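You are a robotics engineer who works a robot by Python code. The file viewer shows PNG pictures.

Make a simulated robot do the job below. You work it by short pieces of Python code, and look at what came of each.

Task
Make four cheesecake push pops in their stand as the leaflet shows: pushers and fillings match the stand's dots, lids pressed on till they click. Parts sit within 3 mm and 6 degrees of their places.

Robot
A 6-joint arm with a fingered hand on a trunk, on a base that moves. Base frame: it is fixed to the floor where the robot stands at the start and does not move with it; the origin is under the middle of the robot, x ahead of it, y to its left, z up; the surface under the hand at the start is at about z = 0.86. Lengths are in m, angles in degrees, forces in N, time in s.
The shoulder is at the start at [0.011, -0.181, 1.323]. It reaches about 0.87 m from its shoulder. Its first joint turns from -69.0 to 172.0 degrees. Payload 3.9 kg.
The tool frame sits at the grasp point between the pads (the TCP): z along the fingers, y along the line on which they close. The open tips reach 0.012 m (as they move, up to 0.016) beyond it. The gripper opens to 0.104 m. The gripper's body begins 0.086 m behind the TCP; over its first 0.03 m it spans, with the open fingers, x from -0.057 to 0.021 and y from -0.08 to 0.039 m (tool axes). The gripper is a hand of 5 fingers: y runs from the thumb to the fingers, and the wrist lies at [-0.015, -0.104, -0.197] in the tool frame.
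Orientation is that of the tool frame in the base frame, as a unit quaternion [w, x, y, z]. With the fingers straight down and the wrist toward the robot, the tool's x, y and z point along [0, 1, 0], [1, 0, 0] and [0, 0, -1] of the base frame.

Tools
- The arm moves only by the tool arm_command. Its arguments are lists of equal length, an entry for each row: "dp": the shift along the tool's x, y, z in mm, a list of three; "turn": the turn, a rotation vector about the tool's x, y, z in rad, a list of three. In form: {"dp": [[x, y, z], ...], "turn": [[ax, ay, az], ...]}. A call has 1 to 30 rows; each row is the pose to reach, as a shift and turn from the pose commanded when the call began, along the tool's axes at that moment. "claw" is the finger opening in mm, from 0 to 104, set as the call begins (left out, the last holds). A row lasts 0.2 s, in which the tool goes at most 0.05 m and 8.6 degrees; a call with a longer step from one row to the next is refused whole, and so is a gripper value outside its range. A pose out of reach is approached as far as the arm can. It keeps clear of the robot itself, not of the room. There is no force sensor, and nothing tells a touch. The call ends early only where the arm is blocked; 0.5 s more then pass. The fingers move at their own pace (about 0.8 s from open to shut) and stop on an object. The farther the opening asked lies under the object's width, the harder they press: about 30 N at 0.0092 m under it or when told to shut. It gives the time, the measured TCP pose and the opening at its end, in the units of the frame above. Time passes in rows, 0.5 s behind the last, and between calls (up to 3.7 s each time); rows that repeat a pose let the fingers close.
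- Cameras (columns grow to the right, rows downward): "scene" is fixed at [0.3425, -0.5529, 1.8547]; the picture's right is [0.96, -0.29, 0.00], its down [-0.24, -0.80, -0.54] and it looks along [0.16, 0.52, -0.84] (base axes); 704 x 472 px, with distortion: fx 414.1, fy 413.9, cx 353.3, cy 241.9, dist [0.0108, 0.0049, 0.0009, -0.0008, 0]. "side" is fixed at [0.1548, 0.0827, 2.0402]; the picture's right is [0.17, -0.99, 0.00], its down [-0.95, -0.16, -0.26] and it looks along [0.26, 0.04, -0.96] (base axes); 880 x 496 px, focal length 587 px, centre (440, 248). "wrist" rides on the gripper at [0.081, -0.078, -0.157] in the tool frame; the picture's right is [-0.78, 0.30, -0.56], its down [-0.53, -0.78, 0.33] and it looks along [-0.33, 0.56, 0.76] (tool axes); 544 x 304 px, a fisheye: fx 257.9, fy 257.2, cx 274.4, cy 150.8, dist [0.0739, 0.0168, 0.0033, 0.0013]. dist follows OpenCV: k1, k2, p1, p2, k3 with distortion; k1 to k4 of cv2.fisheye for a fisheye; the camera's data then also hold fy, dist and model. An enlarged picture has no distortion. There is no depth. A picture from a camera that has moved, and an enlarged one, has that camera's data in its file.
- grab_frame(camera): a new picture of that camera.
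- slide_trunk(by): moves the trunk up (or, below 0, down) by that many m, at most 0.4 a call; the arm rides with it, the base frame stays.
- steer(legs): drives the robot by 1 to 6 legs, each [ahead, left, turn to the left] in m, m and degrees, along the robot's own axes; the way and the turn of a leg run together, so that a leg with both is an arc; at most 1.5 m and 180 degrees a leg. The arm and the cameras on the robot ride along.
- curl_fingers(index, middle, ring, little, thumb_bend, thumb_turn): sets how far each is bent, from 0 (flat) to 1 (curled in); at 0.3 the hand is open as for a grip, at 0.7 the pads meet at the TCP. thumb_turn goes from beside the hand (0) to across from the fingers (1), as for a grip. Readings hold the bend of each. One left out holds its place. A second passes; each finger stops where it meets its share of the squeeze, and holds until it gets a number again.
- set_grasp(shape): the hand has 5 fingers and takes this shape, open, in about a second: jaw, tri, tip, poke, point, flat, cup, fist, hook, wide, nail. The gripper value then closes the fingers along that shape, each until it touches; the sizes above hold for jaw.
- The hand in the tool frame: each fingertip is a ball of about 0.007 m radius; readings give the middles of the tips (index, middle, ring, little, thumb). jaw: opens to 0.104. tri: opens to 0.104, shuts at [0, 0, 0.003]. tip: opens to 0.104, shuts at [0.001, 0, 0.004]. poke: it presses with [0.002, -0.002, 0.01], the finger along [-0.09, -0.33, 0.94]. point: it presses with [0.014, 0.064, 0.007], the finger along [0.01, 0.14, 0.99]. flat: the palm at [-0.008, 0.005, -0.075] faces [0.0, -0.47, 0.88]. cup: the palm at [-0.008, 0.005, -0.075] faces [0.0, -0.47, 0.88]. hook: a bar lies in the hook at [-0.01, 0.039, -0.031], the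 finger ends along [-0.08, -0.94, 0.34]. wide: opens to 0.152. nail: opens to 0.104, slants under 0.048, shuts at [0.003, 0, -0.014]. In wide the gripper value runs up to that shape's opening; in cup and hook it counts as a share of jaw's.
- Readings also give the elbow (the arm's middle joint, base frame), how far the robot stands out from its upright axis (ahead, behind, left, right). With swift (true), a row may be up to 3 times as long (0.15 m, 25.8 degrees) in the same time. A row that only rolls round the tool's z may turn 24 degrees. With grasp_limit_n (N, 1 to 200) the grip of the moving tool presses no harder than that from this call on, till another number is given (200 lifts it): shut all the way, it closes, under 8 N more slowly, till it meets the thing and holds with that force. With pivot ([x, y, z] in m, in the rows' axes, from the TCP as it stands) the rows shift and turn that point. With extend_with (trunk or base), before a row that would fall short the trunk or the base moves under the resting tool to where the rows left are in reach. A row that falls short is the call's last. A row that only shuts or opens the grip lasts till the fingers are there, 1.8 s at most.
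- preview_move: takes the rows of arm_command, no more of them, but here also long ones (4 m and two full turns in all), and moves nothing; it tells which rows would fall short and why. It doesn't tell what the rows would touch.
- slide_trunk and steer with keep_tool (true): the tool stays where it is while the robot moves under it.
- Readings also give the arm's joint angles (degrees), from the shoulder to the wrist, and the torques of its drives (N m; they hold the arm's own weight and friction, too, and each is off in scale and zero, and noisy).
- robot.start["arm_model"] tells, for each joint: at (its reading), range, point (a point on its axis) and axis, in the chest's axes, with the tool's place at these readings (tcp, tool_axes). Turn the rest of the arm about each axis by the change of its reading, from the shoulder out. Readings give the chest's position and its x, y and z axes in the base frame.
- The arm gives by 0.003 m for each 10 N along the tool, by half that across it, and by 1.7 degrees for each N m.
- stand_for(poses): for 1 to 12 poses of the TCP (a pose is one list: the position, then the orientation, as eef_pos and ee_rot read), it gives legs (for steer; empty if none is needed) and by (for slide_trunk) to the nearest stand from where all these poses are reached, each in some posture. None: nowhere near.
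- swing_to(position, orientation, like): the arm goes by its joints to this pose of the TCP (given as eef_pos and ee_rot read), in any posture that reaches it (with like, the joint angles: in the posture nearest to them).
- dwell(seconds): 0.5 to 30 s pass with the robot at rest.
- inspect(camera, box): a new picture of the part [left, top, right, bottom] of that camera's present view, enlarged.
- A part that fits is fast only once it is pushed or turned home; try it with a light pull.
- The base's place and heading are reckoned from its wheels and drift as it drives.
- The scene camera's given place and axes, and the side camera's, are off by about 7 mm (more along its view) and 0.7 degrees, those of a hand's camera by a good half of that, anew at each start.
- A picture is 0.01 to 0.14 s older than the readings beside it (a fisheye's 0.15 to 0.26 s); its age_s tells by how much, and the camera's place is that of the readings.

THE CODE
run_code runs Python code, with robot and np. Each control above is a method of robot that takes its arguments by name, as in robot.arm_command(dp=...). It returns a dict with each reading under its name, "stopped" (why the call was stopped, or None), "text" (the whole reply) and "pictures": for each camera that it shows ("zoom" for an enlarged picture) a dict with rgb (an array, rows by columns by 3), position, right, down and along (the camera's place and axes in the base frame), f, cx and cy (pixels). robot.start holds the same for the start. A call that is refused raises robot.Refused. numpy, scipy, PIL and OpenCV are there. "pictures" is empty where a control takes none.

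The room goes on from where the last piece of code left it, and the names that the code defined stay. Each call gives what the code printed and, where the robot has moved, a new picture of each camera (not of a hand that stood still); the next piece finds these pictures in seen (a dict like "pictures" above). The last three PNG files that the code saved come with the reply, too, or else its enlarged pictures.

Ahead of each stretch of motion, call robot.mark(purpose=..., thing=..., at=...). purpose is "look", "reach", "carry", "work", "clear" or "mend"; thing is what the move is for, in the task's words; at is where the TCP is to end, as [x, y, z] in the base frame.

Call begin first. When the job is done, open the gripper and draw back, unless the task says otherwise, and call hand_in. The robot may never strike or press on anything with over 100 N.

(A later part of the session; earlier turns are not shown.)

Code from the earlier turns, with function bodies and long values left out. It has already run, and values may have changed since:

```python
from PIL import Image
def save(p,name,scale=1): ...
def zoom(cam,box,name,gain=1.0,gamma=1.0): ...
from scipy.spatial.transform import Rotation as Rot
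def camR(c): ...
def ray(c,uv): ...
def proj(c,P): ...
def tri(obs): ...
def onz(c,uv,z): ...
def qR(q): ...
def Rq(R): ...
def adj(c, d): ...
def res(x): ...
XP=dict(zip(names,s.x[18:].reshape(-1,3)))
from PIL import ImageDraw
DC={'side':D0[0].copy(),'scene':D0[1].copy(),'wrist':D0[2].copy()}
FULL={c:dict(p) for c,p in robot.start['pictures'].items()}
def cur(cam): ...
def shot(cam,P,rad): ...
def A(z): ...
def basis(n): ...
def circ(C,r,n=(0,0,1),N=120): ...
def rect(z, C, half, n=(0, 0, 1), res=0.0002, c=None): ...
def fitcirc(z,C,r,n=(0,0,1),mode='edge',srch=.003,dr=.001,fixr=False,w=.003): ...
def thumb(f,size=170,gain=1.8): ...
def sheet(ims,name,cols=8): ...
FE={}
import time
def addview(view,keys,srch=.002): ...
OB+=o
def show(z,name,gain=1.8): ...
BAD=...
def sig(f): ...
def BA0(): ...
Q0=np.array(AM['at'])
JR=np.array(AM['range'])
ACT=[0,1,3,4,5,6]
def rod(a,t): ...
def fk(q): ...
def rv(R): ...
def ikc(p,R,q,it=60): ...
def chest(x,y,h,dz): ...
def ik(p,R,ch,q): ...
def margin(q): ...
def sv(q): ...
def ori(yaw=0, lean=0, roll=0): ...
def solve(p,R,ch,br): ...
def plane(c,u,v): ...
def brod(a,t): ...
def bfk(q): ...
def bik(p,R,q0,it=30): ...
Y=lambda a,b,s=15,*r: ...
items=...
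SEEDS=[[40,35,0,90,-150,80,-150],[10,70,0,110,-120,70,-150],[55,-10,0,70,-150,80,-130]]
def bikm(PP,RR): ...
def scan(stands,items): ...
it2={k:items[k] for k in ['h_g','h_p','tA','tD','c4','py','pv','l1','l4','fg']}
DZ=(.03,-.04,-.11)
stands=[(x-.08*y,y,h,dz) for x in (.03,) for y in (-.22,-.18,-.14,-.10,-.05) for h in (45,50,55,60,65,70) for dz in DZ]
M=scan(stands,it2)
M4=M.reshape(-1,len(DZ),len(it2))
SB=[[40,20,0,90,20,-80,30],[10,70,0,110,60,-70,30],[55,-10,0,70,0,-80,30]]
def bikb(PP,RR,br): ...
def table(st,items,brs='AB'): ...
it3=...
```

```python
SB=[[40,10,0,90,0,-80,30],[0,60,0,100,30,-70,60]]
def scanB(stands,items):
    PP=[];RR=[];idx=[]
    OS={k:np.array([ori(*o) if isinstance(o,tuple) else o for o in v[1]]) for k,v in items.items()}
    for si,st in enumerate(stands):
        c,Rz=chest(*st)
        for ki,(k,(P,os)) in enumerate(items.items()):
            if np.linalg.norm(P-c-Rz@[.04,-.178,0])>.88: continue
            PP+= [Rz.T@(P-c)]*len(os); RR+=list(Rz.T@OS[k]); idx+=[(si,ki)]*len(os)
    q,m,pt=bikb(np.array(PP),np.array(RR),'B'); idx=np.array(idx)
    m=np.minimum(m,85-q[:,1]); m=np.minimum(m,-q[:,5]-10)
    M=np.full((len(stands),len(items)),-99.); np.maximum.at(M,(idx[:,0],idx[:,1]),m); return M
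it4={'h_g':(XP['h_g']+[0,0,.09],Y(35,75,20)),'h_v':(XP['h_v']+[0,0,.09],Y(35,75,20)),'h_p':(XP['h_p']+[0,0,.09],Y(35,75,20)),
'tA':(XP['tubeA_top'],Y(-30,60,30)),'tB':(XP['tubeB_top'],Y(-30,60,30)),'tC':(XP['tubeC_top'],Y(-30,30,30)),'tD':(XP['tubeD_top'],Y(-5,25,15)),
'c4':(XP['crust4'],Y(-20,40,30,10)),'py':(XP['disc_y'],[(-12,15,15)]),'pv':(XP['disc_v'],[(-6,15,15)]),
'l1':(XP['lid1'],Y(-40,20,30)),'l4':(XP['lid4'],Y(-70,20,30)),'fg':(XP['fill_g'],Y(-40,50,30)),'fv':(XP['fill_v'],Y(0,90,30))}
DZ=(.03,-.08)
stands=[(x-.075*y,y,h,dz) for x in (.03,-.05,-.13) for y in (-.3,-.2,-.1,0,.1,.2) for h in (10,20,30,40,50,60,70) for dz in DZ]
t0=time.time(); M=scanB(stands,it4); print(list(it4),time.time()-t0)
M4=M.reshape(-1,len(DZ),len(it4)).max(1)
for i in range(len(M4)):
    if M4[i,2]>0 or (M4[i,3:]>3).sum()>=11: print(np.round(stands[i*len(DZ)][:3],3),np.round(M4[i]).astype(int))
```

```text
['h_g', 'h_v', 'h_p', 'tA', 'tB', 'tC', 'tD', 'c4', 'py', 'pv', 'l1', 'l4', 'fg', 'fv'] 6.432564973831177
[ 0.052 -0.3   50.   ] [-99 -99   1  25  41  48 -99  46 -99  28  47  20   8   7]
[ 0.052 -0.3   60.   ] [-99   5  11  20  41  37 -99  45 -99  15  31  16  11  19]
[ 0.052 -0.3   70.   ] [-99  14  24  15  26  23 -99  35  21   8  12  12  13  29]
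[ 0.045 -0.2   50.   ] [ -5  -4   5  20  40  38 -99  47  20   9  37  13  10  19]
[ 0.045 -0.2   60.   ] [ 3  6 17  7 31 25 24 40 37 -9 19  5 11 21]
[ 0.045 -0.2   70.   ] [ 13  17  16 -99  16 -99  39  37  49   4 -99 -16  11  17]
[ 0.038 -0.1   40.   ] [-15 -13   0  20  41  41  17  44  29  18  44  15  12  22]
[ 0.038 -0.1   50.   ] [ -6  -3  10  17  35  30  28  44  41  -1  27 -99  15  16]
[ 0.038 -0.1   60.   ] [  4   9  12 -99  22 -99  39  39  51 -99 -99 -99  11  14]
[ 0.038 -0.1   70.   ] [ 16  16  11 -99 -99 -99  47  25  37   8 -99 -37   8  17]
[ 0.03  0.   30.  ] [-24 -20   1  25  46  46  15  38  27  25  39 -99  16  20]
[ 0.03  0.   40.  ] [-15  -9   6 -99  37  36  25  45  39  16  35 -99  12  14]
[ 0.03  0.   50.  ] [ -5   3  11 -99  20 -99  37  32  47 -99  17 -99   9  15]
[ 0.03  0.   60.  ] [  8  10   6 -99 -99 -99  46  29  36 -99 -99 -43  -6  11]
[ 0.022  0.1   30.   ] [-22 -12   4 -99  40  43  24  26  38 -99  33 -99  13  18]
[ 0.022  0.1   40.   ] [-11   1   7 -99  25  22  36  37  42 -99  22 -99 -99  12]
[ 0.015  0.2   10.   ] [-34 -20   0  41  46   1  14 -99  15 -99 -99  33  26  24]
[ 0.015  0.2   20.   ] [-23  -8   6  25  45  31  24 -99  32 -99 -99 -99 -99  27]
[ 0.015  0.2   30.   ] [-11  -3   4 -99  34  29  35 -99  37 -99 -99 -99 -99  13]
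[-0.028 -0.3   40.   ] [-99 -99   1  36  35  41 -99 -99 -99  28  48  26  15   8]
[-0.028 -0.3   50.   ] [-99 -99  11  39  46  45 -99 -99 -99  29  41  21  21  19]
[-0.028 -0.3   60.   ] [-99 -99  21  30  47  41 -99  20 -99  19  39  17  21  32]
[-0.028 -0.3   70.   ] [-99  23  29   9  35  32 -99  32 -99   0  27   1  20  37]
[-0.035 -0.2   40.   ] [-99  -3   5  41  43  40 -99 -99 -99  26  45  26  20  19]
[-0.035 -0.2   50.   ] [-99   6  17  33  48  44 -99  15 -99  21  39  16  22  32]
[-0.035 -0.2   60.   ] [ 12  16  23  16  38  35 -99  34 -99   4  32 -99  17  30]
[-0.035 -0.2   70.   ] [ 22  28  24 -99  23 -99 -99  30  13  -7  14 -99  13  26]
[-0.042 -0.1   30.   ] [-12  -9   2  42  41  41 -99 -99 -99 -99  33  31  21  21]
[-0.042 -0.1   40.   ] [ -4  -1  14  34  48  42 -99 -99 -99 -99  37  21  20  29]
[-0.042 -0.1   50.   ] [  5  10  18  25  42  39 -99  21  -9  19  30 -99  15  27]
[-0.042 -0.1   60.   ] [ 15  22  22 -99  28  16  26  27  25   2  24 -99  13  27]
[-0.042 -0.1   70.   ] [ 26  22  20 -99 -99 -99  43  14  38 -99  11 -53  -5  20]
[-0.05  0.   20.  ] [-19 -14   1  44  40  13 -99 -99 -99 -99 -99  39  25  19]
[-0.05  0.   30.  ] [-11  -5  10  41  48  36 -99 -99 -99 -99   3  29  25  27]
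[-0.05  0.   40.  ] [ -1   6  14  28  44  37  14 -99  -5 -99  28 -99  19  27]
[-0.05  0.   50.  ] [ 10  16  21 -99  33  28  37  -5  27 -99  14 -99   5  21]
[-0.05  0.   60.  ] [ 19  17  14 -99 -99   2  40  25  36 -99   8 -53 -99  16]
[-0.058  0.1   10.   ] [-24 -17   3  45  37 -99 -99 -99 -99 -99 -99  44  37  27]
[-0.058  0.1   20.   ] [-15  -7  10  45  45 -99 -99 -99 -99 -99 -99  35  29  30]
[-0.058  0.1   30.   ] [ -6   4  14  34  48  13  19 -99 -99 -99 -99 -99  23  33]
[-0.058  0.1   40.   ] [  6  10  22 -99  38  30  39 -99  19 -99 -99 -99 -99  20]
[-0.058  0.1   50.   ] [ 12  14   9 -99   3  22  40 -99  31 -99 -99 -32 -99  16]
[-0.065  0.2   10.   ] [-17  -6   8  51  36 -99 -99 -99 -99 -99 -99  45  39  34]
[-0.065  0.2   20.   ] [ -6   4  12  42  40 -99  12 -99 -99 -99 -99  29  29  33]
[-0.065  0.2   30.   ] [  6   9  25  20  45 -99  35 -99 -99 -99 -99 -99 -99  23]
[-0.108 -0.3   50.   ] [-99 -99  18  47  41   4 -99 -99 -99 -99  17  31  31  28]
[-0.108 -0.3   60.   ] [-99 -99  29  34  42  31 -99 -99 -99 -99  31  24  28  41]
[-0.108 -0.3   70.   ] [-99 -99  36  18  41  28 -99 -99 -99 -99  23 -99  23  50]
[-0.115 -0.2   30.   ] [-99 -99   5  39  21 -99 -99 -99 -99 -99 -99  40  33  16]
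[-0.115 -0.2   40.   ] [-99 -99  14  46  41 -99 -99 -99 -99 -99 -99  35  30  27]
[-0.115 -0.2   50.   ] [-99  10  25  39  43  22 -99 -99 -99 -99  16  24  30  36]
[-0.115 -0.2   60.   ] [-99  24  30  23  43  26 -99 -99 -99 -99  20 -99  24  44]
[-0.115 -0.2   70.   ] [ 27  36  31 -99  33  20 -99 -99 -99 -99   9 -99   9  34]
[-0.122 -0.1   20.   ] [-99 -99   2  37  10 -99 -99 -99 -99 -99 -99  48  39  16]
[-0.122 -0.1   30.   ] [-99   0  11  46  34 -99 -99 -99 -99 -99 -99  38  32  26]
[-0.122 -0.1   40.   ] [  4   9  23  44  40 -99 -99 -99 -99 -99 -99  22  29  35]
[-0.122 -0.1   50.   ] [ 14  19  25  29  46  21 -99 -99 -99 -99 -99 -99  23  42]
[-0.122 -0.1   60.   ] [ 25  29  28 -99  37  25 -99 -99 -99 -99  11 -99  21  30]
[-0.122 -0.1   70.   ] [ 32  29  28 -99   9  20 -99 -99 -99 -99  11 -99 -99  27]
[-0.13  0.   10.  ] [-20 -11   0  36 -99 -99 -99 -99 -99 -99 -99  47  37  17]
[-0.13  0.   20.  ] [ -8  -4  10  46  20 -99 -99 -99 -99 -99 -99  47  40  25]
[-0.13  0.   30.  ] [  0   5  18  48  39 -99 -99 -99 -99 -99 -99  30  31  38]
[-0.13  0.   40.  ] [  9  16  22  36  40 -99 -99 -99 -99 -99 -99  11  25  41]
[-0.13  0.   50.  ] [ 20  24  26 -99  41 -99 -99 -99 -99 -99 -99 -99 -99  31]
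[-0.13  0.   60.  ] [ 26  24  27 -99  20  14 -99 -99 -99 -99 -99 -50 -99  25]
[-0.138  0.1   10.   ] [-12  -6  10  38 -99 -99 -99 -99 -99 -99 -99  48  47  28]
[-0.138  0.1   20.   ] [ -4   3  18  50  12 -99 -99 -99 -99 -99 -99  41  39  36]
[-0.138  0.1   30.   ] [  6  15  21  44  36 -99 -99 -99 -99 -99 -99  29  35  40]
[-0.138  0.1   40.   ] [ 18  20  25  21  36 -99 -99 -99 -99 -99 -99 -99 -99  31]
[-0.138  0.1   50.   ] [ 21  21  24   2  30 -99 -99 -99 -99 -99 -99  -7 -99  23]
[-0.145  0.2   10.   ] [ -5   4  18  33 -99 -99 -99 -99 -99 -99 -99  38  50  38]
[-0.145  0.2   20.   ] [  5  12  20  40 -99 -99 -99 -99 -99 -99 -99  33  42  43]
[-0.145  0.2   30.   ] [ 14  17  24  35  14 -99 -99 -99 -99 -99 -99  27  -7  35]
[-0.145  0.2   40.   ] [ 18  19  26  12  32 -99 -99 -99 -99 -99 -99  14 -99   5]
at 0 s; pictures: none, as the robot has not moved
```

```python
st=(.025,-.2,60,.03)
it5={'h_g':(XP['h_g']+[0,0,.07],Y(35,75,10)),'h_g_hi':(XP['h_g']+[0,0,.13],Y(45,75,15)),'h_v':(XP['h_v']+[0,0,.07],Y(35,75,20)),'h_p':(XP['h_p']+[0,0,.07],Y(35,75,20)),
'tA':(XP['tubeA_top'],Y(-45,30,15)),'tAh':(XP['tubeA_top']+[0,0,.08],Y(-45,30,15)),'tB':(XP['tubeB_top'],Y(-30,60,30)),'tBh':(XP['tubeB_top']+[0,0,.1],Y(-30,60,30)),'tC':(XP['tubeC_top'],Y(-30,30,30)),'tD':(XP['tubeD_top'],Y(-5,40,15)),'l4':(XP['lid4'],Y(-90,0,30))}
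table(st,it5,'B')
c,Rz=chest(*st)
CAMT=np.array([.081,-.078,-.157])
def jpath(qa,qb,n=11):
    for t in np.linspace(0,1,n):
        q=qa+(qb-qa)*t; P,R,ax,pt=fk(q); P=c+Rz@P;R=Rz@R
        print(np.round(q[ACT]).astype(int),'tcp',np.round(P,2),'z',np.round(R[:,2],2),'cam',np.round(P+R@CAMT,2),'el',np.round(c+Rz@pt[2],2),'w',np.round(c+Rz@pt[4],2))
q,m,_=bikb(np.array([Rz.T@(XP['tubeB_top']+[-.04,0,.16]-c)]),np.array([Rz.T@ori(10,15)]),'B'); print(q,m)
jpath(Q0,q[0])
```

```text
h_g (35,) [ 58 -23  35 -38 -68  47] m0
h_g (45,) [ 55 -22  42 -32 -67  34] m1
h_g (55,) [ 54 -21  46 -25 -67  21] m2
h_g (65,) [ 54 -19  48 -16 -67   8] m3
h_g (75,) [ 54 -17  49  -8 -68  -4] m5
h_g_hi (45,) [ 59 -23  46 -31 -75  31] m0
h_g_hi (60,) [ 58 -21  52 -20 -75  13] m2
h_g_hi (75,) [ 58 -18  54  -8 -76  -3] m5
h_v (35,) [ 44 -22  63 -37 -77  34] m1
h_v (55,) [ 42 -19  70 -22 -77  11] m4
h_v (75,) [ 43 -14  73  -5 -80  -9] m8
h_p (35,) [ 27 -14  97 -29 -89  19] m8
h_p (55,) [ 27  -8 101 -11 -91   2] m14
h_p (75,) [ 28  -2 103   8 -94 -12] m20
tA (-45,) [ -12   38  118    3 -117  110] m-1
tA (-30,) [ -21   45  123    6 -106  106] m8
tA (-15,) [-36  64 127  14 -89 114] m16
tA (0,) -
tA (15,) -
tA (30,) -
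tAh (-45,) [ -15   61  131   31 -122  131] m-7
tAh (-30,) -
tAh (-15,) -
tAh (0,) -
tAh (15,) -
tAh (30,) -
tB (-30,) [   9   32   94   -6 -101   84] m14
tB (0,) [ -5  44 104   9 -82  71] m32
tB (30,) [-21  63 107  27 -54  59] m37
tB (60,) [-37  85 102  52 -21  35] m29
tBh (-30,) [  15   38  104    1 -115   81] m0
tBh (0,) [ -7  65 116  27 -89  82] m25
tBh (30,) -
tBh (60,) -
tC (-30,) [ -6  57  88  20 -83  93] m31
tC (0,) -
tC (30,) -
tD (-5,) -
tD (10,) -
tD (25,) -
tD (40,) -
l4 (-90,) -
l4 (-60,) [-66  56 132  12 -93 164] m0
l4 (-30,) [-78  57 130 -11 -77 149] m-12
l4 (0,) -
[[ -9.1656  55.8737   0.     133.2787  11.0973 -98.6955  75.0195]] [-99.]
[  16   34  134 -148  106 -157] tcp [0.38 0.05 1.1 ] z [ 0.01 -0.   -1.  ] cam [0.27 0.02 1.26] el [ 0.4  -0.28  1.1 ] w [ 0.34 -0.05  1.3 ]
[  13   36  134 -132   85 -134] tcp [0.32 0.09 1.14] z [-0.38  0.34 -0.86] cam [0.27 0.01 1.31] el [ 0.4 -0.3  1.1] w [ 0.34 -0.07  1.3 ]
[  11   38  134 -116   65 -110] tcp [0.26 0.11 1.22] z [-0.74  0.52 -0.43] cam [ 0.3  -0.01  1.37] el [ 0.4  -0.31  1.1 ] w [ 0.35 -0.09  1.3 ]
[   8   40  134 -100   44  -87] tcp [0.25 0.1  1.32] z [-0.82  0.54  0.18] cam [ 0.37 -0.04  1.39] el [ 0.41 -0.33  1.11] w [ 0.35 -0.1   1.3 ]
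[  6  42 133 -84  24 -64] tcp [0.29 0.08 1.4 ] z [-0.51  0.48  0.72] cam [ 0.43 -0.05  1.37] el [ 0.41 -0.34  1.11] w [ 0.37 -0.11  1.31]
[  3  45 133 -68   3 -41] tcp [0.38 0.06 1.45] z [0.08 0.42 0.91] cam [ 0.47 -0.06  1.32] el [ 0.41 -0.36  1.12] w [ 0.38 -0.12  1.31]
[  1  47 133 -52 -17 -18] tcp [0.48 0.04 1.43] z [0.65 0.38 0.66] cam [ 0.46 -0.05  1.26] el [ 0.41 -0.37  1.13] w [ 0.4  -0.12  1.31]
[ -2  49 133 -37 -37   5] tcp [0.56 0.03 1.36] z [0.94 0.33 0.12] cam [ 0.44 -0.05  1.24] el [ 0.42 -0.38  1.14] w [ 0.41 -0.13  1.31]
[ -4  51 133 -21 -58  29] tcp [0.61 0.01 1.27] z [ 0.86  0.24 -0.45] cam [ 0.42 -0.04  1.24] el [ 0.42 -0.39  1.15] w [ 0.43 -0.13  1.3 ]
[ -7  54 133  -5 -78  52] tcp [ 0.62 -0.03  1.17] z [ 0.53  0.12 -0.84] cam [ 0.44 -0.03  1.25] el [ 0.42 -0.41  1.16] w [ 0.45 -0.13  1.29]
[ -9  56 133  11 -99  75] tcp [ 0.59 -0.09  1.1 ] z [ 0.16  0.   -0.99] cam [ 0.48 -0.03  1.24] el [ 0.42 -0.41  1.17] w [ 0.46 -0.12  1.27]
at 0 s; pictures: none, as the robot has not moved
```

```python
def scan2(stands,items):
    PP=[];RR=[];idx=[]
    OS={k:np.array([ori(*o) if isinstance(o,tuple) else o for o in v[1]]) for k,v in items.items()}
    for si,st in enumerate(stands):
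        c,Rz=chest(*st)
        for ki,(k,(P,os,up)) in enumerate(items.items()):
            if np.linalg.norm(P-c-Rz@[.04,-.178,0])>.88: continue
            for R in Rz.T@OS[k]:
                PP+=[Rz.T@(P-c),Rz.T@(P+up-c)]; RR+=[R,R]; idx.append((si,ki))
    q,m,pt=bikb(np.array(PP),np.array(RR),'B'); idx=np.array(idx)
    m=np.minimum(m,85-q[:,1]); m=np.minimum(m,-q[:,5]-5); m=m.reshape(-1,2).min(1)
    M=np.full((len(stands),len(items)),-99.); np.maximum.at(M,(idx[:,0],idx[:,1]),m); return M
U=lambda h:np.array([0,0,h])
HH={'h_g':(XP['h_g']+U(.07),Y(45,75,15),U(.05)),'h_p':(XP['h_p']+U(.07),Y(35,75,20),U(.05))}
itN=dict(HH,tA=(XP['tubeA_top'],Y(-30,50,20),U(.07)),tB=(XP['tubeB_top'],Y(-30,50,20),U(.09)),tC=(XP['tubeC_top'],Y(-30,30,20),U(.09)),
 l1=(XP['lid1'],Y(-40,20,20),U(.05)),l2=(XP['lid2'],Y(-50,10,20),U(.05)),l3=(XP['lid3'],Y(-50,30,20),U(.05)),l4=(XP['lid4'],Y(-70,10,20),U(.05)),fg=(XP['fill_g'],Y(-30,50,20),U(.08)),fv=(XP['fill_v'],Y(0,90,30),U(.12)),c1=(XP['crust1'],Y(0,60,20),U(.1)))
stands=[(x,y,h,dz) for x in (-.04,-.07,-.1,-.13) for y in (-.2,-.15,-.1,-.05,0) for h in (35,40,45,50,55,60) for dz in (.03,)]
M=scan2(stands,itN); print(list(itN))
for i in np.argsort(-np.sort(np.minimum(M,15),1)[:,:4].sum(1))[:12]: print(stands[i],np.round(M[i]).astype(int))
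itF=dict(HH,tD=(XP['tubeD_top'],Y(-5,25,15),U(.04)),c2=(XP['crust2'],Y(0,60,20),U(.07)),c3=(XP['crust3'],Y(-20,40,20,8),U(.06)),c4=(XP['crust4'],Y(-20,40,20,8),U(.06)),py=(XP['disc_y'],[(-12,15,15)],U(.06)),pp=(XP['disc_p'],[(-10,15,15)],U(.06)),pv=(XP['disc_v'],[(-6,15,15),(-6,0,15)],U(.06)),pg=(np.array([.665,0,.895]),[(-35,0,-15),(-35,0,15),(55,0,0)],U(.06)))
DZ=(.03,-.04,-.11)
stands=[(x-.075*y,y,h,dz) for x in (.03,0,-.03) for y in (-.2,-.15,-.1,-.05,0) for h in (45,50,55,60,65,70) for dz in DZ]
M=scan2(stands,itF); print(list(itF)); M4=M.reshape(-1,3,len(itF)); Mx=M4.max(1)
for i in np.argsort(-np.sort(np.minimum(Mx,15),1)[:,1:4].sum(1))[:14]: print(np.round(stands[i*3][:3],3),np.round(Mx[i]).astype(int),np.round(M4[i,0]).astype(int))
```

```text
['h_g', 'h_p', 'tA', 'tB', 'tC', 'l1', 'l2', 'l3', 'l4', 'fg', 'fv', 'c1']
(-0.04, -0.1, 40, 0.03) [ -5  12  24  37  40  22  32  18 -99  11  14  12]
(-0.04, -0.15, 40, 0.03) [ -7   9  28  34  41  27  37  26   6  15  14 -99]
(-0.04, -0.1, 35, 0.03) [ -9   7  29  33  36   8  39  31  13  15  12 -99]
(-0.07, -0.2, 45, 0.03) [-99  15  33  37  28  11  38  32  17  17  19 -99]
(-0.04, -0.2, 45, 0.03) [-99  11  27  35  41  35  35  26  15  14  14 -99]
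(-0.04, -0.2, 40, 0.03) [-99   6  33  33  38  28  38  30  16  12   9 -99]
(-0.07, -0.15, 50, 0.03) [  7  20  10  35  37  19  25  18 -99   7  23 -99]
(-0.04, -0.15, 35, 0.03) [-99   3  35  33  34  17  40  31  16  14   8 -99]
(-0.04, -0.15, 45, 0.03) [ -1  15  20  39  37  34  29  21 -99  10  15 -99]
(-0.04, -0.2, 35, 0.03) [-99   1  31  34  29  18  45  33  19  11   8 -99]
(-0.04, -0.15, 50, 0.03) [  4  16   8  32  32  30  17 -99 -99   6  18  13]
(-0.07, -0.05, 40, 0.03) [ -1  14  18  39  24 -99  33  21 -99   9  20  14]
['h_g', 'h_p', 'tD', 'c2', 'c3', 'c4', 'py', 'pp', 'pv', 'pg']
[ 0.011 -0.15  70.   ] [ 18  18  38  46  32  21  42  28 -99  22] [ 18  18  33  46  32  21  23  28 -99  22]
[-0.019 -0.15  65.   ] [ 16  16  30  44  32  26  37  31 -99  26] [ 16  16 -99  32  26  19 -99  29 -99  26]
[-0.019 -0.15  70.   ] [ 22  23  35  39  27  19  39  30 -99  26] [ 22  23  16  39  27  19 -99  30 -99  26]
[-0.026 -0.05  60.   ] [ 15  17  39  45  31  22  41  23 -99  31] [ 15  17  34  45  23 -99  10  23 -99  31]
[-0.022 -0.1   65.   ] [ 19  20  39  43  28  19  40  27 -99  28] [ 19  20  27  43  28  19   6  27 -99  28]
[-0.015 -0.2   70.   ] [ 20  18  18  43  31  24  32  31 -99  24] [ 20  18 -99  26  26  23 -99  31 -99  24]
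[ 0.015 -0.2   70.   ] [ 17  15  33  42  33  29  44  37 -99  21] [ 17  15   6  40  32  29   3  37 -99  21]
[-0.022 -0.1   70.   ] [ 21  14  39  40  24  17  35  23 -99  22] [ 21  14  36  40  24  17  17  23 -99  22]
[ 0.008 -0.1   65.   ] [ 14  16  40  45  33  24  43  30 -99  25] [ 14  16  40  45  33  24  27  30 -99  25]
[ 0.011 -0.15  55.   ] [ 2 14 24 41 44 36 36 45 14 45] [  2  14 -99  30  31  28 -99  31  14  45]
[-0.022 -0.1   60.   ] [ 13  15  36  43  34  29  41  32 -99  28] [ 13  15  16  37  22   9 -99  26 -99  28]
[-0.03  0.   55.  ] [ 12  14  38  46  31  20  43  26 -99  34] [ 12  14  38  46  14 -99   9  20 -99  34]
[ 0.015 -0.2   65.   ] [ 11  15  23  43  37  31  38  39 -99  34] [ 11  15 -99  32  33  31 -99  36 -99  34]
[-0.019 -0.15  60.   ] [11 14 19 41 37 31 30 41 -1 35] [ 11  14 -99  23  19   8 -99  26  -1  35]
at 0 s; pictures: none, as the robot has not moved
```

```python
S=dict(robot.start)
def pose(r=None):
    r=r or S; return np.array(r['eef_pos'],float),qR(r['ee_rot'])
def overlay(z,items,name=None,gain=2.0,c=None,gamma=1.):
    c=c or A(z); im=Image.fromarray((np.clip(z['rgb']*gain/255.,0,1)**gamma*255).astype(np.uint8)); d=ImageDraw.Draw(im)
    for it in items:
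        if it[0]=='ball':
            P=np.asarray(it[1]); uv=proj(c,circ(P,it[2],P-c['position'],24))
        elif it[0]=='circ': uv=proj(c,circ(np.asarray(it[1]),it[2],it[3] if len(it)>3 else (0,0,1),48))
        else: uv=proj(c,np.asarray(it[1]).reshape(-1,3))
        for q in uv: d.ellipse([q[0]-1,q[1]-1,q[0]+1,q[1]+1],fill=(255,0,0))
    if name: im.save(name)
    return im
p,R=pose(); tips=p+np.array(S['fingertips'])@R.T
ims=[]
for P in (tips[0],tips[4]):
    z=shot('wrist',P,.03); ims.append(overlay(z,[('ball',t,.007) for t in tips],gain=2.5,gamma=.8))
print([i.size for i in ims]); sheet([i.resize((544,544)) for i in ims],'a.png')
ims=[]
for cam,P in (('side',tips[0]),('side',tips[4]),('scene',tips[2]),('scene',tips[4])):
    z=shot(cam,P,.04); im=overlay(z,[('ball',t,.007) for t in tips],gain=2.5,gamma=.8); w,h=im.size; ims.append(im.crop((w//2-235,h//2-235,w//2+235,h//2+235)))
sheet(ims,'b.png',2)
```

```text
[(544, 544), (544, 544)]
at 0 s; pictures: a.png, b.png
```

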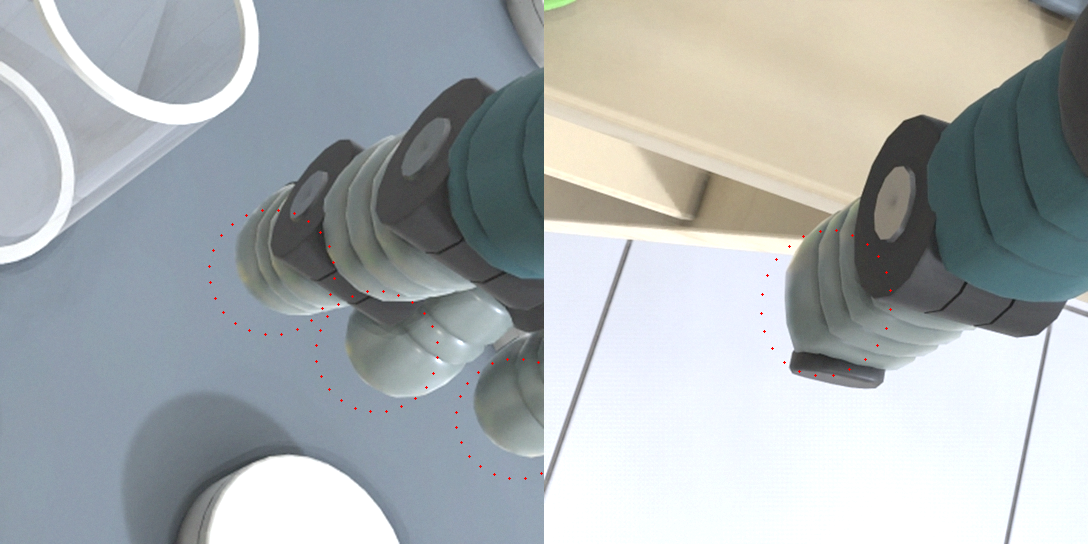

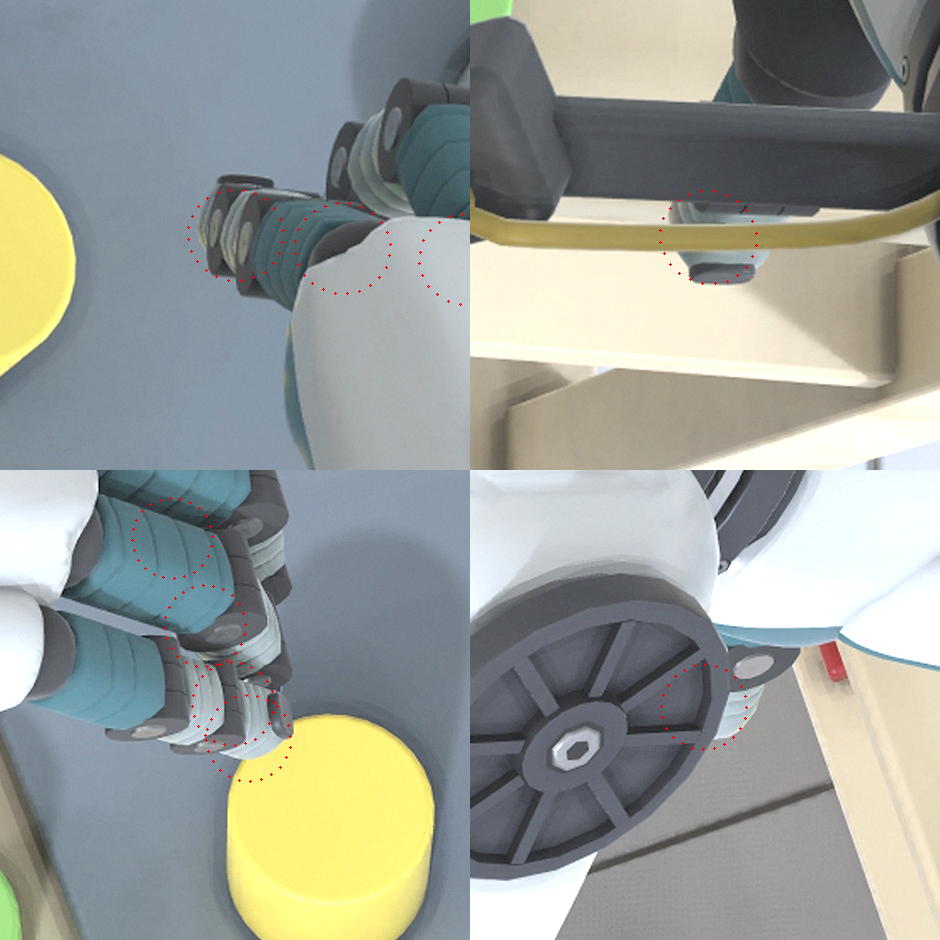

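```python
from scipy.interpolate import BSpline, PchipInterpolator
def slerp(Ra,Rb,t): return Ra@Rot.from_rotvec(rv(Ra.T@Rb)*t).as_matrix()
def sstep(x): x=np.clip(x,0,1); return x*x*(3-2*x)
def curve(ctrl,Rs,us=None,N=400):
    # smooth curve (B-spline on the control points); orientations Rs reached at the shares us of the way
    ctrl=np.array(ctrl,float); n=len(ctrl); k=min(3,n-1) if n<5 else 2
    if n==4: k=3
    kn=np.r_[np.zeros(k),np.linspace(0,1,n-k+1),np.ones(k)]
    P=BSpline(kn,ctrl,k)(np.linspace(0,1,N*3)); s=np.r_[0,np.cumsum(np.linalg.norm(np.diff(P,axis=0),axis=1))]
    u=np.linspace(0,1,N)
    P=np.stack([np.interp(u*s[-1],s,P[:,i]) for i in range(3)],1) if s[-1]>1e-7 else np.tile(ctrl[0],(N,1))
    us=us if us is not None else np.linspace(0,1,len(Rs))
    if len(Rs)==2:
        t=(u-us[0])/(us[1]-us[0]); t=.5*sstep(t)+.5*np.clip(t,0,1)
        R=Rs[0]@Rot.from_rotvec(np.outer(t,rv(Rs[0].T@Rs[1]))).as_matrix()
    else:
        from scipy.spatial.transform import Slerp
        from scipy.ndimage import gaussian_filter1d
        Rr=Slerp(us,Rot.from_matrix(np.array(Rs)))(np.clip(u,us[0],us[-1])); q=Rr.as_quat()
        for i in range(1,N):
            if q[i]@q[i-1]<0: q[i]*=-1
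        g=gaussian_filter1d(q,N*.03,axis=0,mode='nearest'); w=(sstep(u/.1)*sstep((1-u)/.1))[:,None]
        R=Rot.from_quat(g*w+q*(1-w)).as_matrix()
    return P,R
def timed(P,R,v=.04,v0=.008,v1=.005,acc=.009,wmax=7.0):
    # rows of 0.2 s: steps grow and shrink by acc per row
    d=np.linalg.norm(np.diff(P,axis=0),axis=1); a=np.degrees(Rot.from_matrix(R[:-1].transpose(0,2,1)@R[1:]).magnitude())
    e=np.maximum(np.maximum(d,a/wmax*v),1e-9); s=np.r_[0,np.cumsum(e)]; m=(s[1:]+s[:-1])/2
    sp=np.minimum(v,np.minimum(np.sqrt(v0**2*.25+2*acc*m),np.sqrt(v1**2*.25+2*acc*(s[-1]-m))))
    t=np.r_[0,np.cumsum(e/sp)]; n=max(1,int(np.ceil(t[-1]))); x=np.interp(np.arange(1,n+1)*t[-1]/n,t,np.arange(len(P)))
    i=np.minimum(x.astype(int),len(P)-2); f=x-i
    return P[i]*(1-f[:,None])+P[i+1]*f[:,None],np.array([slerp(R[j],R[j+1],g) for j,g in zip(i,f)])
def track(P,R,ch,q=None):
    if q is None:
        qq,m,_=bikb(np.array([ch[1].T@(P[0]-ch[0])]),np.array([ch[1].T@R[0]]),'B'); q=qq[0]
    Q=[];err=0
    for p,r in zip(P,R):
        q,n=ik(p,r,ch,q); Q.append(q); err=max(err,n)
    Q=np.array(Q); m=np.minimum(Q-JR[:,0],JR[:,1]-Q)[:,ACT].min()
    return Q,(m if err<3e-4 else -err*1000),np.abs(np.diff(Q,axis=0)).max() if len(Q)>1 else 0
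def carry(a,Ra,b,Rb,up=.08,dn=.05,top=None,via=None,us=(.08,.85)):
    top=top or max(a[2]+up,b[2]+dn)
    a1=a+U(up*.6); a2=a+U(up)+.1*(b-a)*[1,1,0]; b2=np.r_[b[:2],top]
    return curve([a,a1,a2]+([via] if via is not None else [])+[b2+.15*(a-b)*[1,1,0],np.r_[b[:2],(top+b[2])/2],b],[Ra,Rb],us)
def tubepath(t,h,y0,y1):
    a=XP['tube%s_top'%t]-U(.012); b=XP['h_'+h]+U(.07)
    return timed(*carry(a,ori(y0),b,ori(y1),up=.09,top=b[2]+.04))
for st in [(-.05,-.15,51,0),(-.05,-.15,51,.03),(-.07,-.12,50,0),(-.07,-.12,50,.03),(-.08,-.1,49,.03),(-.07,-.13,53,.03)]:
    ch=chest(*st); print(st)
    for t,h,y0,y1 in [('B','g',20,70),('C','g',0,70),('C','v',0,65),('A','y',-10,55),('A','y',-20,55),('A','y',5,55)]:
        P,R=tubepath(t,h,y0,y1); Q,m,dq=track(P,R,ch); print('  ',t,h,y0,len(P),round(m,1),round(dq,1),np.round(Q[0,ACT]),np.round(Q[-1,ACT]))
```

```text
(-0.05, -0.15, 51, 0)
   B g 20 20 4.7 7.3 [ 10.  45.  90.  26. -69.  33.] [ 59. -18.  47.  -6. -70.  -6.]
   C g 0 23 4.7 7.2 [ 16.  51.  69.  26. -63.  40.] [ 59. -18.  47.  -6. -70.  -6.]
   C v 0 22 7.4 5.8 [ 16.  51.  69.  26. -63.  40.] [ 48. -16.  69.  -7. -81.  -7.]
   A y -10 18 -182.4 34.3 [-22.  64. 116.  20. -79.  91.] [-58. 147.  93.  -9.  -8. 172.]
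   A y -20 19 8.4 16.9 [-12.  52. 114.  14. -92.  88.] [ 40. -12.  84. -10. -87.  -2.]
   A y 5 18 -182.4 18.4 [-40.  86. 117.  26. -55. 100.] [-58. 147.  93.  -9.  -8. 172.]
(-0.05, -0.15, 51, 0.03)
   B g 20 20 5.1 7.6 [ 10.  42.  86.  23. -65.  32.] [ 57. -18.  44.  -6. -66.  -6.]
   C g 0 23 5.1 7.5 [ 17.  48.  64.  24. -59.  38.] [ 57. -18.  44.  -6. -66.  -6.]
   C v 0 22 7.7 6.2 [ 17.  48.  64.  24. -59.  38.] [ 46. -15.  67.  -7. -77.  -7.]
   A y -10 18 10.8 19.0 [-17.  53. 111.  13. -80.  83.] [ 38. -12.  82. -10. -83.  -2.]
   A y -20 19 10.8 13.0 [-11.  46. 109.   8. -89.  84.] [ 38. -12.  82. -10. -83.  -2.]
   A y 5 18 -192.1 22.4 [-32.  70. 113.  19. -60.  87.] [-62. 147.  92. -10. -10. 172.]
(-0.07, -0.12, 50, 0)
   B g 20 20 6.5 6.4 [ 11.  47.  86.  30. -65.  30.] [ 55. -17.  54.  -4. -74.  -9.]
   C g 0 23 6.5 6.8 [ 22.  51.  60.  28. -60.  32.] [ 55. -17.  54.  -4. -74.  -9.]
   C v 0 22 9.9 6.7 [ 22.  51.  60.  28. -60.  32.] [ 46. -13.  73.  -4. -83.  -9.]
   A y -10 18 -154.4 28.3 [-21.  65. 113.  24. -76.  88.] [-57. 147.  93. -14.  -7. 172.]
   A y -20 19 -28.6 15.2 [-17.  61. 111.  20. -84.  93.] [ 39.  -9.  87.  -6. -89.  -3.]
   A y 5 18 -81.4 27.8 [-46.  94. 113.  28. -46. 105.] [ 39.  -9.  87.  -6. -89.  -3.]
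(-0.07, -0.12, 50, 0.03)
   B g 20 20 6.8 6.5 [ 11.  44.  82.  27. -62.  28.] [ 54. -16.  52.  -4. -70. -10.]
   C g 0 23 6.8 7.5 [ 24.  48.  55.  26. -55.  30.] [ 54. -16.  52.  -4. -70. -10.]
   C v 0 22 10.2 7.4 [ 24.  48.  55.  26. -55.  30.] [ 44. -13.  72.  -4. -79. -10.]
   A y -10 18 -163.8 19.6 [-22.  61. 109.  18. -72.  86.] [-61. 147.  91. -16.  -9. 172.]
   A y -20 19 14.1 15.3 [-14.  53. 107.  14. -83.  87.] [ 36.  -9.  85.  -6. -85.  -3.]
   A y 5 18 -163.8 19.8 [-36.  77. 109.  23. -52.  90.] [-61. 147.  91. -16.  -9. 172.]
(-0.08, -0.1, 49, 0.03)
   B g 20 20 7.4 5.9 [ 12.  45.  79.  30. -61.  25.] [ 52. -16.  56.  -3. -72. -12.]
   C g 0 23 7.4 8.6 [ 29.  48.  48.  26. -53.  24.] [ 52. -16.  56.  -3. -72. -12.]
   C v 0 22 11.3 8.4 [ 29.  47.  48.  26. -53.  24.] [ 43. -12.  74.  -2. -81. -11.]
   A y -10 18 -33.7 39.6 [-24.  64. 107.  21. -68.  87.] [ 35.  -7.  87.  -4. -86.  -5.]
   A y -20 19 -149.9 20.4 [-15.  55. 105.  16. -80.  87.] [-61. 147.  91. -20.  -9. 172.]
   A y 5 18 -149.9 23.4 [-38.  79. 107.  24. -48.  90.] [-61. 147.  91. -20.  -9. 172.]
(-0.07, -0.13, 53, 0.03)
   B g 20 20 9.4 6.6 [  6.  49.  84.  29. -60.  33.] [ 54. -14.  52.  -3. -70.  -8.]
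   C g 0 23 9.4 7.3 [ 17.  52.  58.  29. -55.  35.] [ 54. -14.  52.  -3. -70.  -8.]
   C v 0 22 13.0 7.2 [ 17.  52.  58.  29. -55.  35.] [ 44. -10.  72.  -3. -79.  -8.]
   A y -10 18 -142.1 27.4 [-38.  79. 111.  23. -63. 108.] [-61. 147.  90. -14.  -8. 172.]
   A y -20 19 -31.0 18.7 [-22.  61. 109.  19. -80.  97.] [ 36.  -6.  86.  -5. -85.  -1.]
   A y 5 18 -82.8 17.0 [-24.  61. 110.  24. -65.  75.] [ 36.  -6.  86.  -5. -85.  -1.]
at 0 s; pictures: none, as the robot has not moved
```

```python
def upd(r):
    global S
    S=r
    for c,p in r.get('pictures',{}).items():
        if c in FULL: FULL[c]=p
    if r.get('stopped'): print('STOPPED:',r['stopped'])
    return r
def state():
    p,R=pose(); print('t',S['time_s'],'pos',p,'z',R[:,2],'yaw %.1f'%np.degrees(np.arctan2(R[1,1],R[0,1])),'open',S['opening'],'q',S['joint angles'],'base',S['robot x, y, heading'])
def chnow():
    return np.array(S['chest position'],float),Rot.from_matrix(np.array(S['chest axes'],float).T).as_matrix()
def leg(x,y,h):
    x0,y0,h0=S['robot x, y, heading']; th=np.radians(h-h0); a=np.radians(h0)+th/2
    k=1 if abs(th)<1e-6 else (th/2)/np.sin(th/2); dx,dy=x-x0,y-y0
    return [float(k*(np.cos(a)*dx+np.sin(a)*dy)),float(k*(-np.sin(a)*dx+np.cos(a)*dy)),float(h-h0)]
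L=lambda v:[round(float(x),4) for x in v]
robot.mark(purpose='reach',thing='first tube',at=L(XP['tubeB_top']-U(.012)))
l=leg(-.055,-.15,51); print(l)
upd(robot.steer(legs=[l])); state()
upd(robot.slide_trunk(by=.03)); print(S['text'])
```

```text
[-0.11453130455144493, -0.11423863792954474, 50.9]
t 2.6 pos [0.339  0.0331 1.0661] z [-0.0019  0.0007 -1.    ] yaw 50.8 open 0.1038 q [15.6, 33.4, 0.0, 133.7, -147.9, 105.8, -156.8] base [-0.0555, -0.1441, 51.0]
time_s: 3.7
eef_pos: [0.3387, 0.0324, 1.0955]
ee_rot: [-0.001, 0.335, 0.942, -0.002]
opening: 0.1038
shape: jaw
bend: [0.3, 0.3, 0.3, 0.3, 0.3, 0.97]
fingertips: [[0.0062, 0.0583, 0.0033], [-0.0107, 0.0593, 0.0051], [-0.0283, 0.0591, 0.0], [-0.0433, 0.0572, -0.0196], [0.0012, -0.0591, 0.0024]]
joint angles: [15.5, 33.6, 0.0, 133.5, -147.7, 105.7, -156.7]
joint torques: [7.11, 4.07, -0.03, 3.02, 0.36, -0.41, 0.0]
elbow: [0.297, -0.2889, 1.0941]
trunk travel left (down, up): [-0.455, 0.002]
robot x, y, heading: [-0.0555, -0.1441, 51.0]
stands out: [0.464, 0.308, 0.284, 0.442]
chest position: [-0.071, -0.1722, 1.3514]
chest axes: [[0.6309, 0.7759, -0.0004], [-0.7759, 0.6309, 0.0029], [0.0025, -0.0015, 1.0]]
at 4 s; pictures: scene, wrist, side
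```

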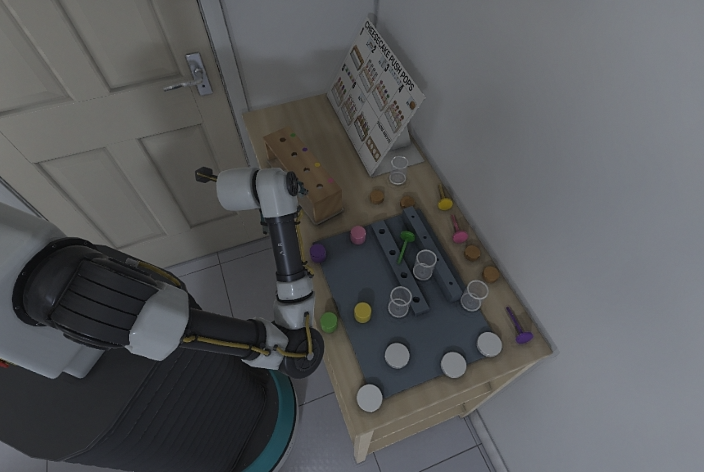

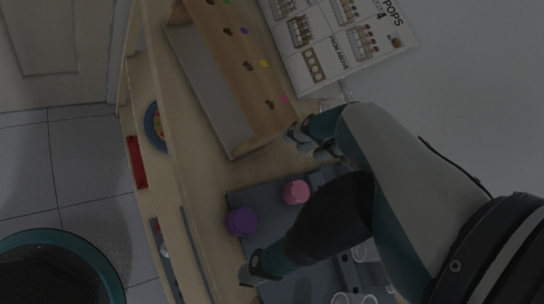

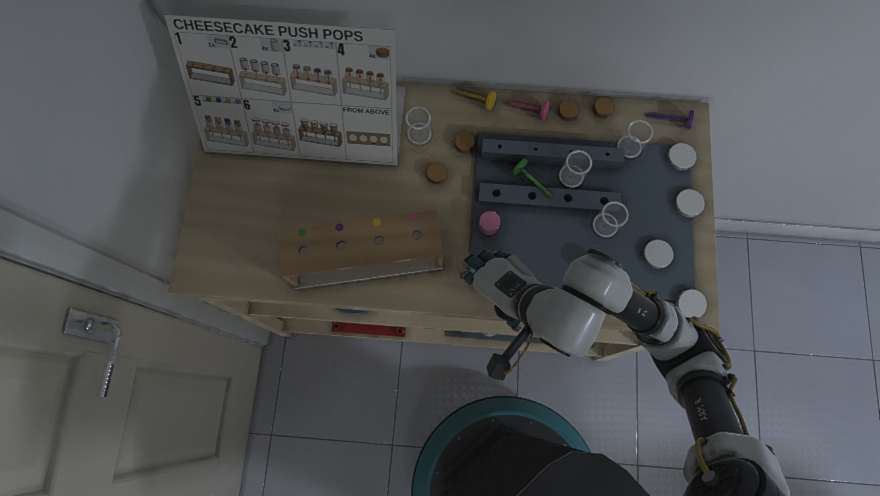

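```python
BC=np.zeros(3)   # drift of the reckoned base: dx, dy, dtheta about (0.5, 0)
PIV=np.array([.5,0,0])
def drift(b):
    Rz=rod(np.array([0,0,1.]),b[2]); return Rz,PIV-Rz@PIV+np.array([b[0],b[1],0])
def moved(c,Rz,t):
    c=dict(c); c['position']=Rz@c['position']+t
    for k in ('right','down','along'): c[k]=Rz@c[k]
    return c
def A(z,cam=None):
    cam=cam or z['cam']
    if 'fix' in z: return z['fix']
    c=adj(z,DC[cam])
    if cam=='wrist':
        c=moved(c,*drift(z.get('bc',BC)))
        if 'vn' in z: c=adj(c,z['vn'])
    return c
VN=np.zeros(6)
def shot(cam,P,rad):
    F=FULL[cam]; c=A(F,cam); H,W=F['rgb'].shape[:2]; P=np.asarray(P,float)
    uv=proj(c,P); h=max(12,rad*F['f']/np.linalg.norm(P-c['position']))
    box=[max(0,uv[0]-h),max(0,uv[1]-h),min(W,uv[0]+h),min(H,uv[1]+h)]
    if box[2]-box[0]<8 or box[3]-box[1]<8: return None
    z=robot.inspect(camera=cam,box=[int(round(b)) for b in box])['pictures']['zoom']; z['cam']=cam
    if cam=='wrist': z['vn']=VN.copy()
    return z
for f in OB:
    if f['view']=='w0': f['z']['bc']=np.zeros(3)
VIEW={'w0':dict(stance=0,p=pose(robot.start)[0],R=pose(robot.start)[1])}; STANCE=1
def addview(view,keys,srch=.002):
    out=[]; VIEW[view]=dict(stance=STANCE,p=pose()[0],R=pose()[1])
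    for k in keys:
        r,m=FE[k]; z=shot('wrist',XP[k],r*1.2+.008+srch)
        if z is None: continue
        f=fitcirc(z,XP[k],r,mode=m,srch=srch,dr=.0004); f['name']=k; f['view']=view; out.append(f)
    return out
for k in FE:
    if k.startswith('dot'): FE[k]=(.00785,'edge')
    elif k.startswith(('h_','rb')): FE[k]=(.00862,'edge')
    elif k.startswith('rs'): FE[k]=(.00415,'edge')
    elif k.startswith('tube'): FE[k]=(.02385,'ridge')
    elif k.startswith('crust'): FE[k]=(.02085,'edge')
    elif k.startswith('fill'): FE[k]=(.021,'edge')
    elif k.startswith('lid'): FE[k]=(.02875,'edge')
o=addview('w1',['dot_v','dot_y','dot_p','h_v','h_y','h_p','fill_p','fill_v','rb1','rb2','rb3','tubeA_top','tubeB_top'],srch=.007)
for f in o: print(f['name'],1000*(f['C']-XP[f['name']]))
o2=[]
for cam,k in (('side','lid3'),('side','fill_y'),('scene','fill_y'),('scene','fill_g')):
    z=shot(cam,XP[k],.05); f=fitcirc(z,XP[k],FE[k][0],dr=.0004); f['name']=k; f['view']=cam; o2.append(f)
sheet([thumb(f,gain=2.5) for f in o+o2],'a.png')
```

```text
fill_p [7. 7. 0.]
fill_v [ 2.3199 -2.8428  0.    ]
rb1 [7. 7. 0.]
rb2 [7. 7. 0.]
rb3 [1.0207 6.2317 0.    ]
tubeA_top [1.7878 4.1993 0.    ]
tubeB_top [ 6.6679 -3.9116  0.    ]
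at 4 s; pictures: a.png
```

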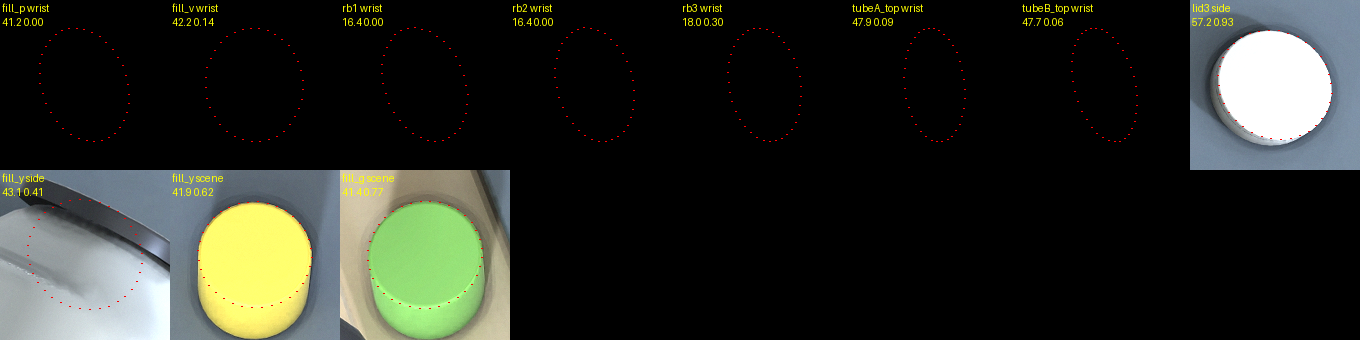

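```python
_addview=addview
def addview(view,keys,srch=.002):
    cur('wrist'); return _addview(view,keys,srch)
OB+=[o2[0]]; OB=[f for f in OB if not (f['name']=='fill_g' and f['view']=='scene')]+[o2[3]]; BAD.discard(('fill_g','scene'))
o=addview('w1',['dot_v','dot_y','dot_p','h_v','h_y','h_p','fill_p','fill_v','rb1','rb2','rb3','tubeA_top','tubeB_top'],srch=.007)
for f in o: print(f['name'],1000*(f['C']-XP[f['name']]))
sheet([thumb(f,gain=2.5) for f in o],'a.png')
```

```text
dot_v [-2.2032 -1.2989  0.    ]
dot_y [-2.3169 -1.2071  0.    ]
dot_p [-2.4376 -1.1071  0.    ]
h_v [-2.1732 -1.0837  0.    ]
h_y [-2.3211 -1.0112  0.    ]
h_p [-2.4495 -0.9238  0.    ]
fill_p [-2.6426 -1.1557  0.    ]
fill_v [-2.6318 -0.8068  0.    ]
rb1 [-2.8282 -1.3161  0.    ]
rb2 [-3.4342 -2.5336  0.    ]
rb3 [-2.948  -1.1928  0.    ]
tubeA_top [-2.4571 -1.1379  0.    ]
tubeB_top [-4.2548 -1.6387  0.    ]
at 4 s; pictures: a.png
```

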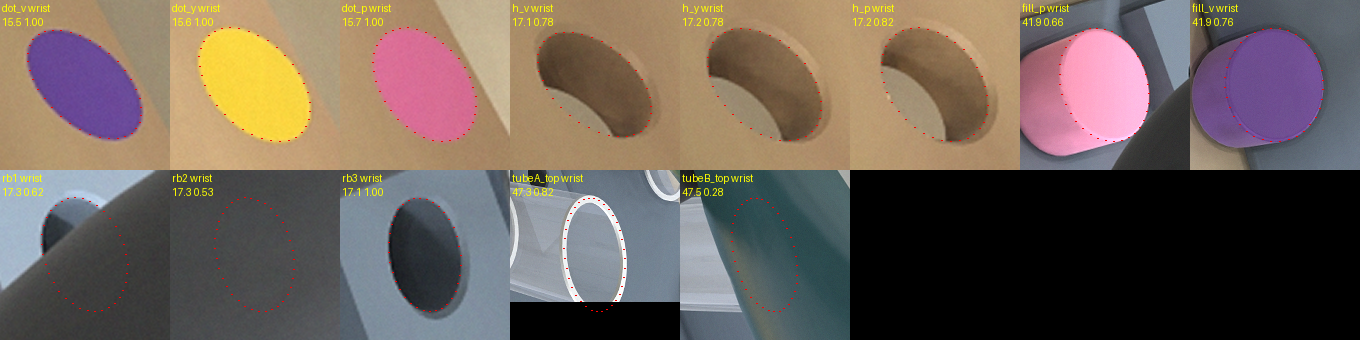

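```python
OB+=[f for f in o if f['name'] not in ('rb1','rb2','tubeB_top')]
BC[:]=[.0025,.0011,0]
def toRep(p,R=None):
    Rz,t=drift(BC); return (Rz.T@(np.asarray(p)-t),Rz.T@R) if R is not None else Rz.T@(np.asarray(p)-t)
def wpose():
    Rz,t=drift(BC); p,R=pose(); return Rz@p+t,Rz@R
c,Rz=chnow()
pt_,Rt_=toRep(XP['tubeB_top']+[-.025,0,.13],ori(20,8))
q,m,_=bikb(np.array([Rz.T@(pt_-c)]),np.array([Rz.T@Rt_]),'B'); print(q,m)
jpath(np.array(S['joint angles']),q[0])
try:
    upd(robot.swing_to(position=L(pt_),orientation=Rq(Rt_),like=L(q[0]))); state()
except robot.Refused as e: print('refused',e)
```

```text
[[ -1.0929  64.2422   0.     109.535   30.3335 -68.0172  53.3083]] [34.465]
[  16   34  134 -148  106 -157] tcp [0.34 0.03 1.1 ] z [-0. -0. -1.] cam [0.22 0.02 1.25] el [ 0.3  -0.29  1.09] w [ 0.28 -0.06  1.29]
[  14   37  131 -130   88 -136] tcp [0.28 0.08 1.13] z [-0.34  0.32 -0.88] cam [0.23 0.02 1.31] el [ 0.3  -0.31  1.1 ] w [ 0.29 -0.07  1.3 ]
[  12   40  129 -112   71 -115] tcp [0.24 0.1  1.2 ] z [-0.66  0.55 -0.51] cam [0.27 0.   1.36] el [ 0.31 -0.32  1.11] w [ 0.31 -0.08  1.3 ]
[ 11  43 126 -94  54 -94] tcp [0.24 0.11 1.28] z [-0.76  0.65  0.04] cam [ 0.34 -0.02  1.38] el [ 0.31 -0.34  1.12] w [ 0.32 -0.1   1.31]
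[  9  46 124 -76  36 -73] tcp [0.29 0.1  1.36] z [-0.51  0.65  0.56] cam [ 0.41 -0.05  1.37] el [ 0.32 -0.35  1.13] w [ 0.35 -0.11  1.31]
[  7  49 122 -59  19 -52] tcp [0.38 0.08 1.41] z [0.02 0.59 0.81] cam [ 0.47 -0.06  1.32] el [ 0.32 -0.37  1.14] w [ 0.38 -0.12  1.31]
[  6  52 119 -41   1 -31] tcp [0.49 0.06 1.4 ] z [0.58 0.47 0.66] cam [ 0.49 -0.07  1.26] el [ 0.33 -0.38  1.15] w [ 0.41 -0.13  1.31]
[  4  55 117 -23 -16 -10] tcp [0.58 0.02 1.35] z [0.92 0.33 0.19] cam [ 0.48 -0.08  1.23] el [ 0.33 -0.39  1.17] w [ 0.44 -0.14  1.31]
[  2  58 114  -5 -33  11] tcp [ 0.64 -0.02  1.26] z [ 0.91  0.18 -0.38] cam [ 0.47 -0.07  1.22] el [ 0.33 -0.4   1.18] w [ 0.47 -0.15  1.3 ]
[  1  61 112  13 -51  32] tcp [ 0.66 -0.06  1.17] z [ 0.58  0.08 -0.81] cam [ 0.48 -0.07  1.23] el [ 0.34 -0.41  1.19] w [ 0.5  -0.16  1.28]
[ -1  64 110  30 -68  53] tcp [ 0.64 -0.11  1.09] z [ 0.13  0.05 -0.99] cam [ 0.52 -0.07  1.23] el [ 0.34 -0.42  1.21] w [ 0.52 -0.17  1.27]
t 10.3 pos [ 0.6387 -0.1129  1.0884] z [ 0.1334  0.0479 -0.9899] yaw 20.0 open 0.1038 q [-1.4, 64.7, 0.0, 110.7, 30.1, -68.6, 54.0] base [-0.0555, -0.1441, 51.0]
at 10 s; pictures: scene, wrist, side
```

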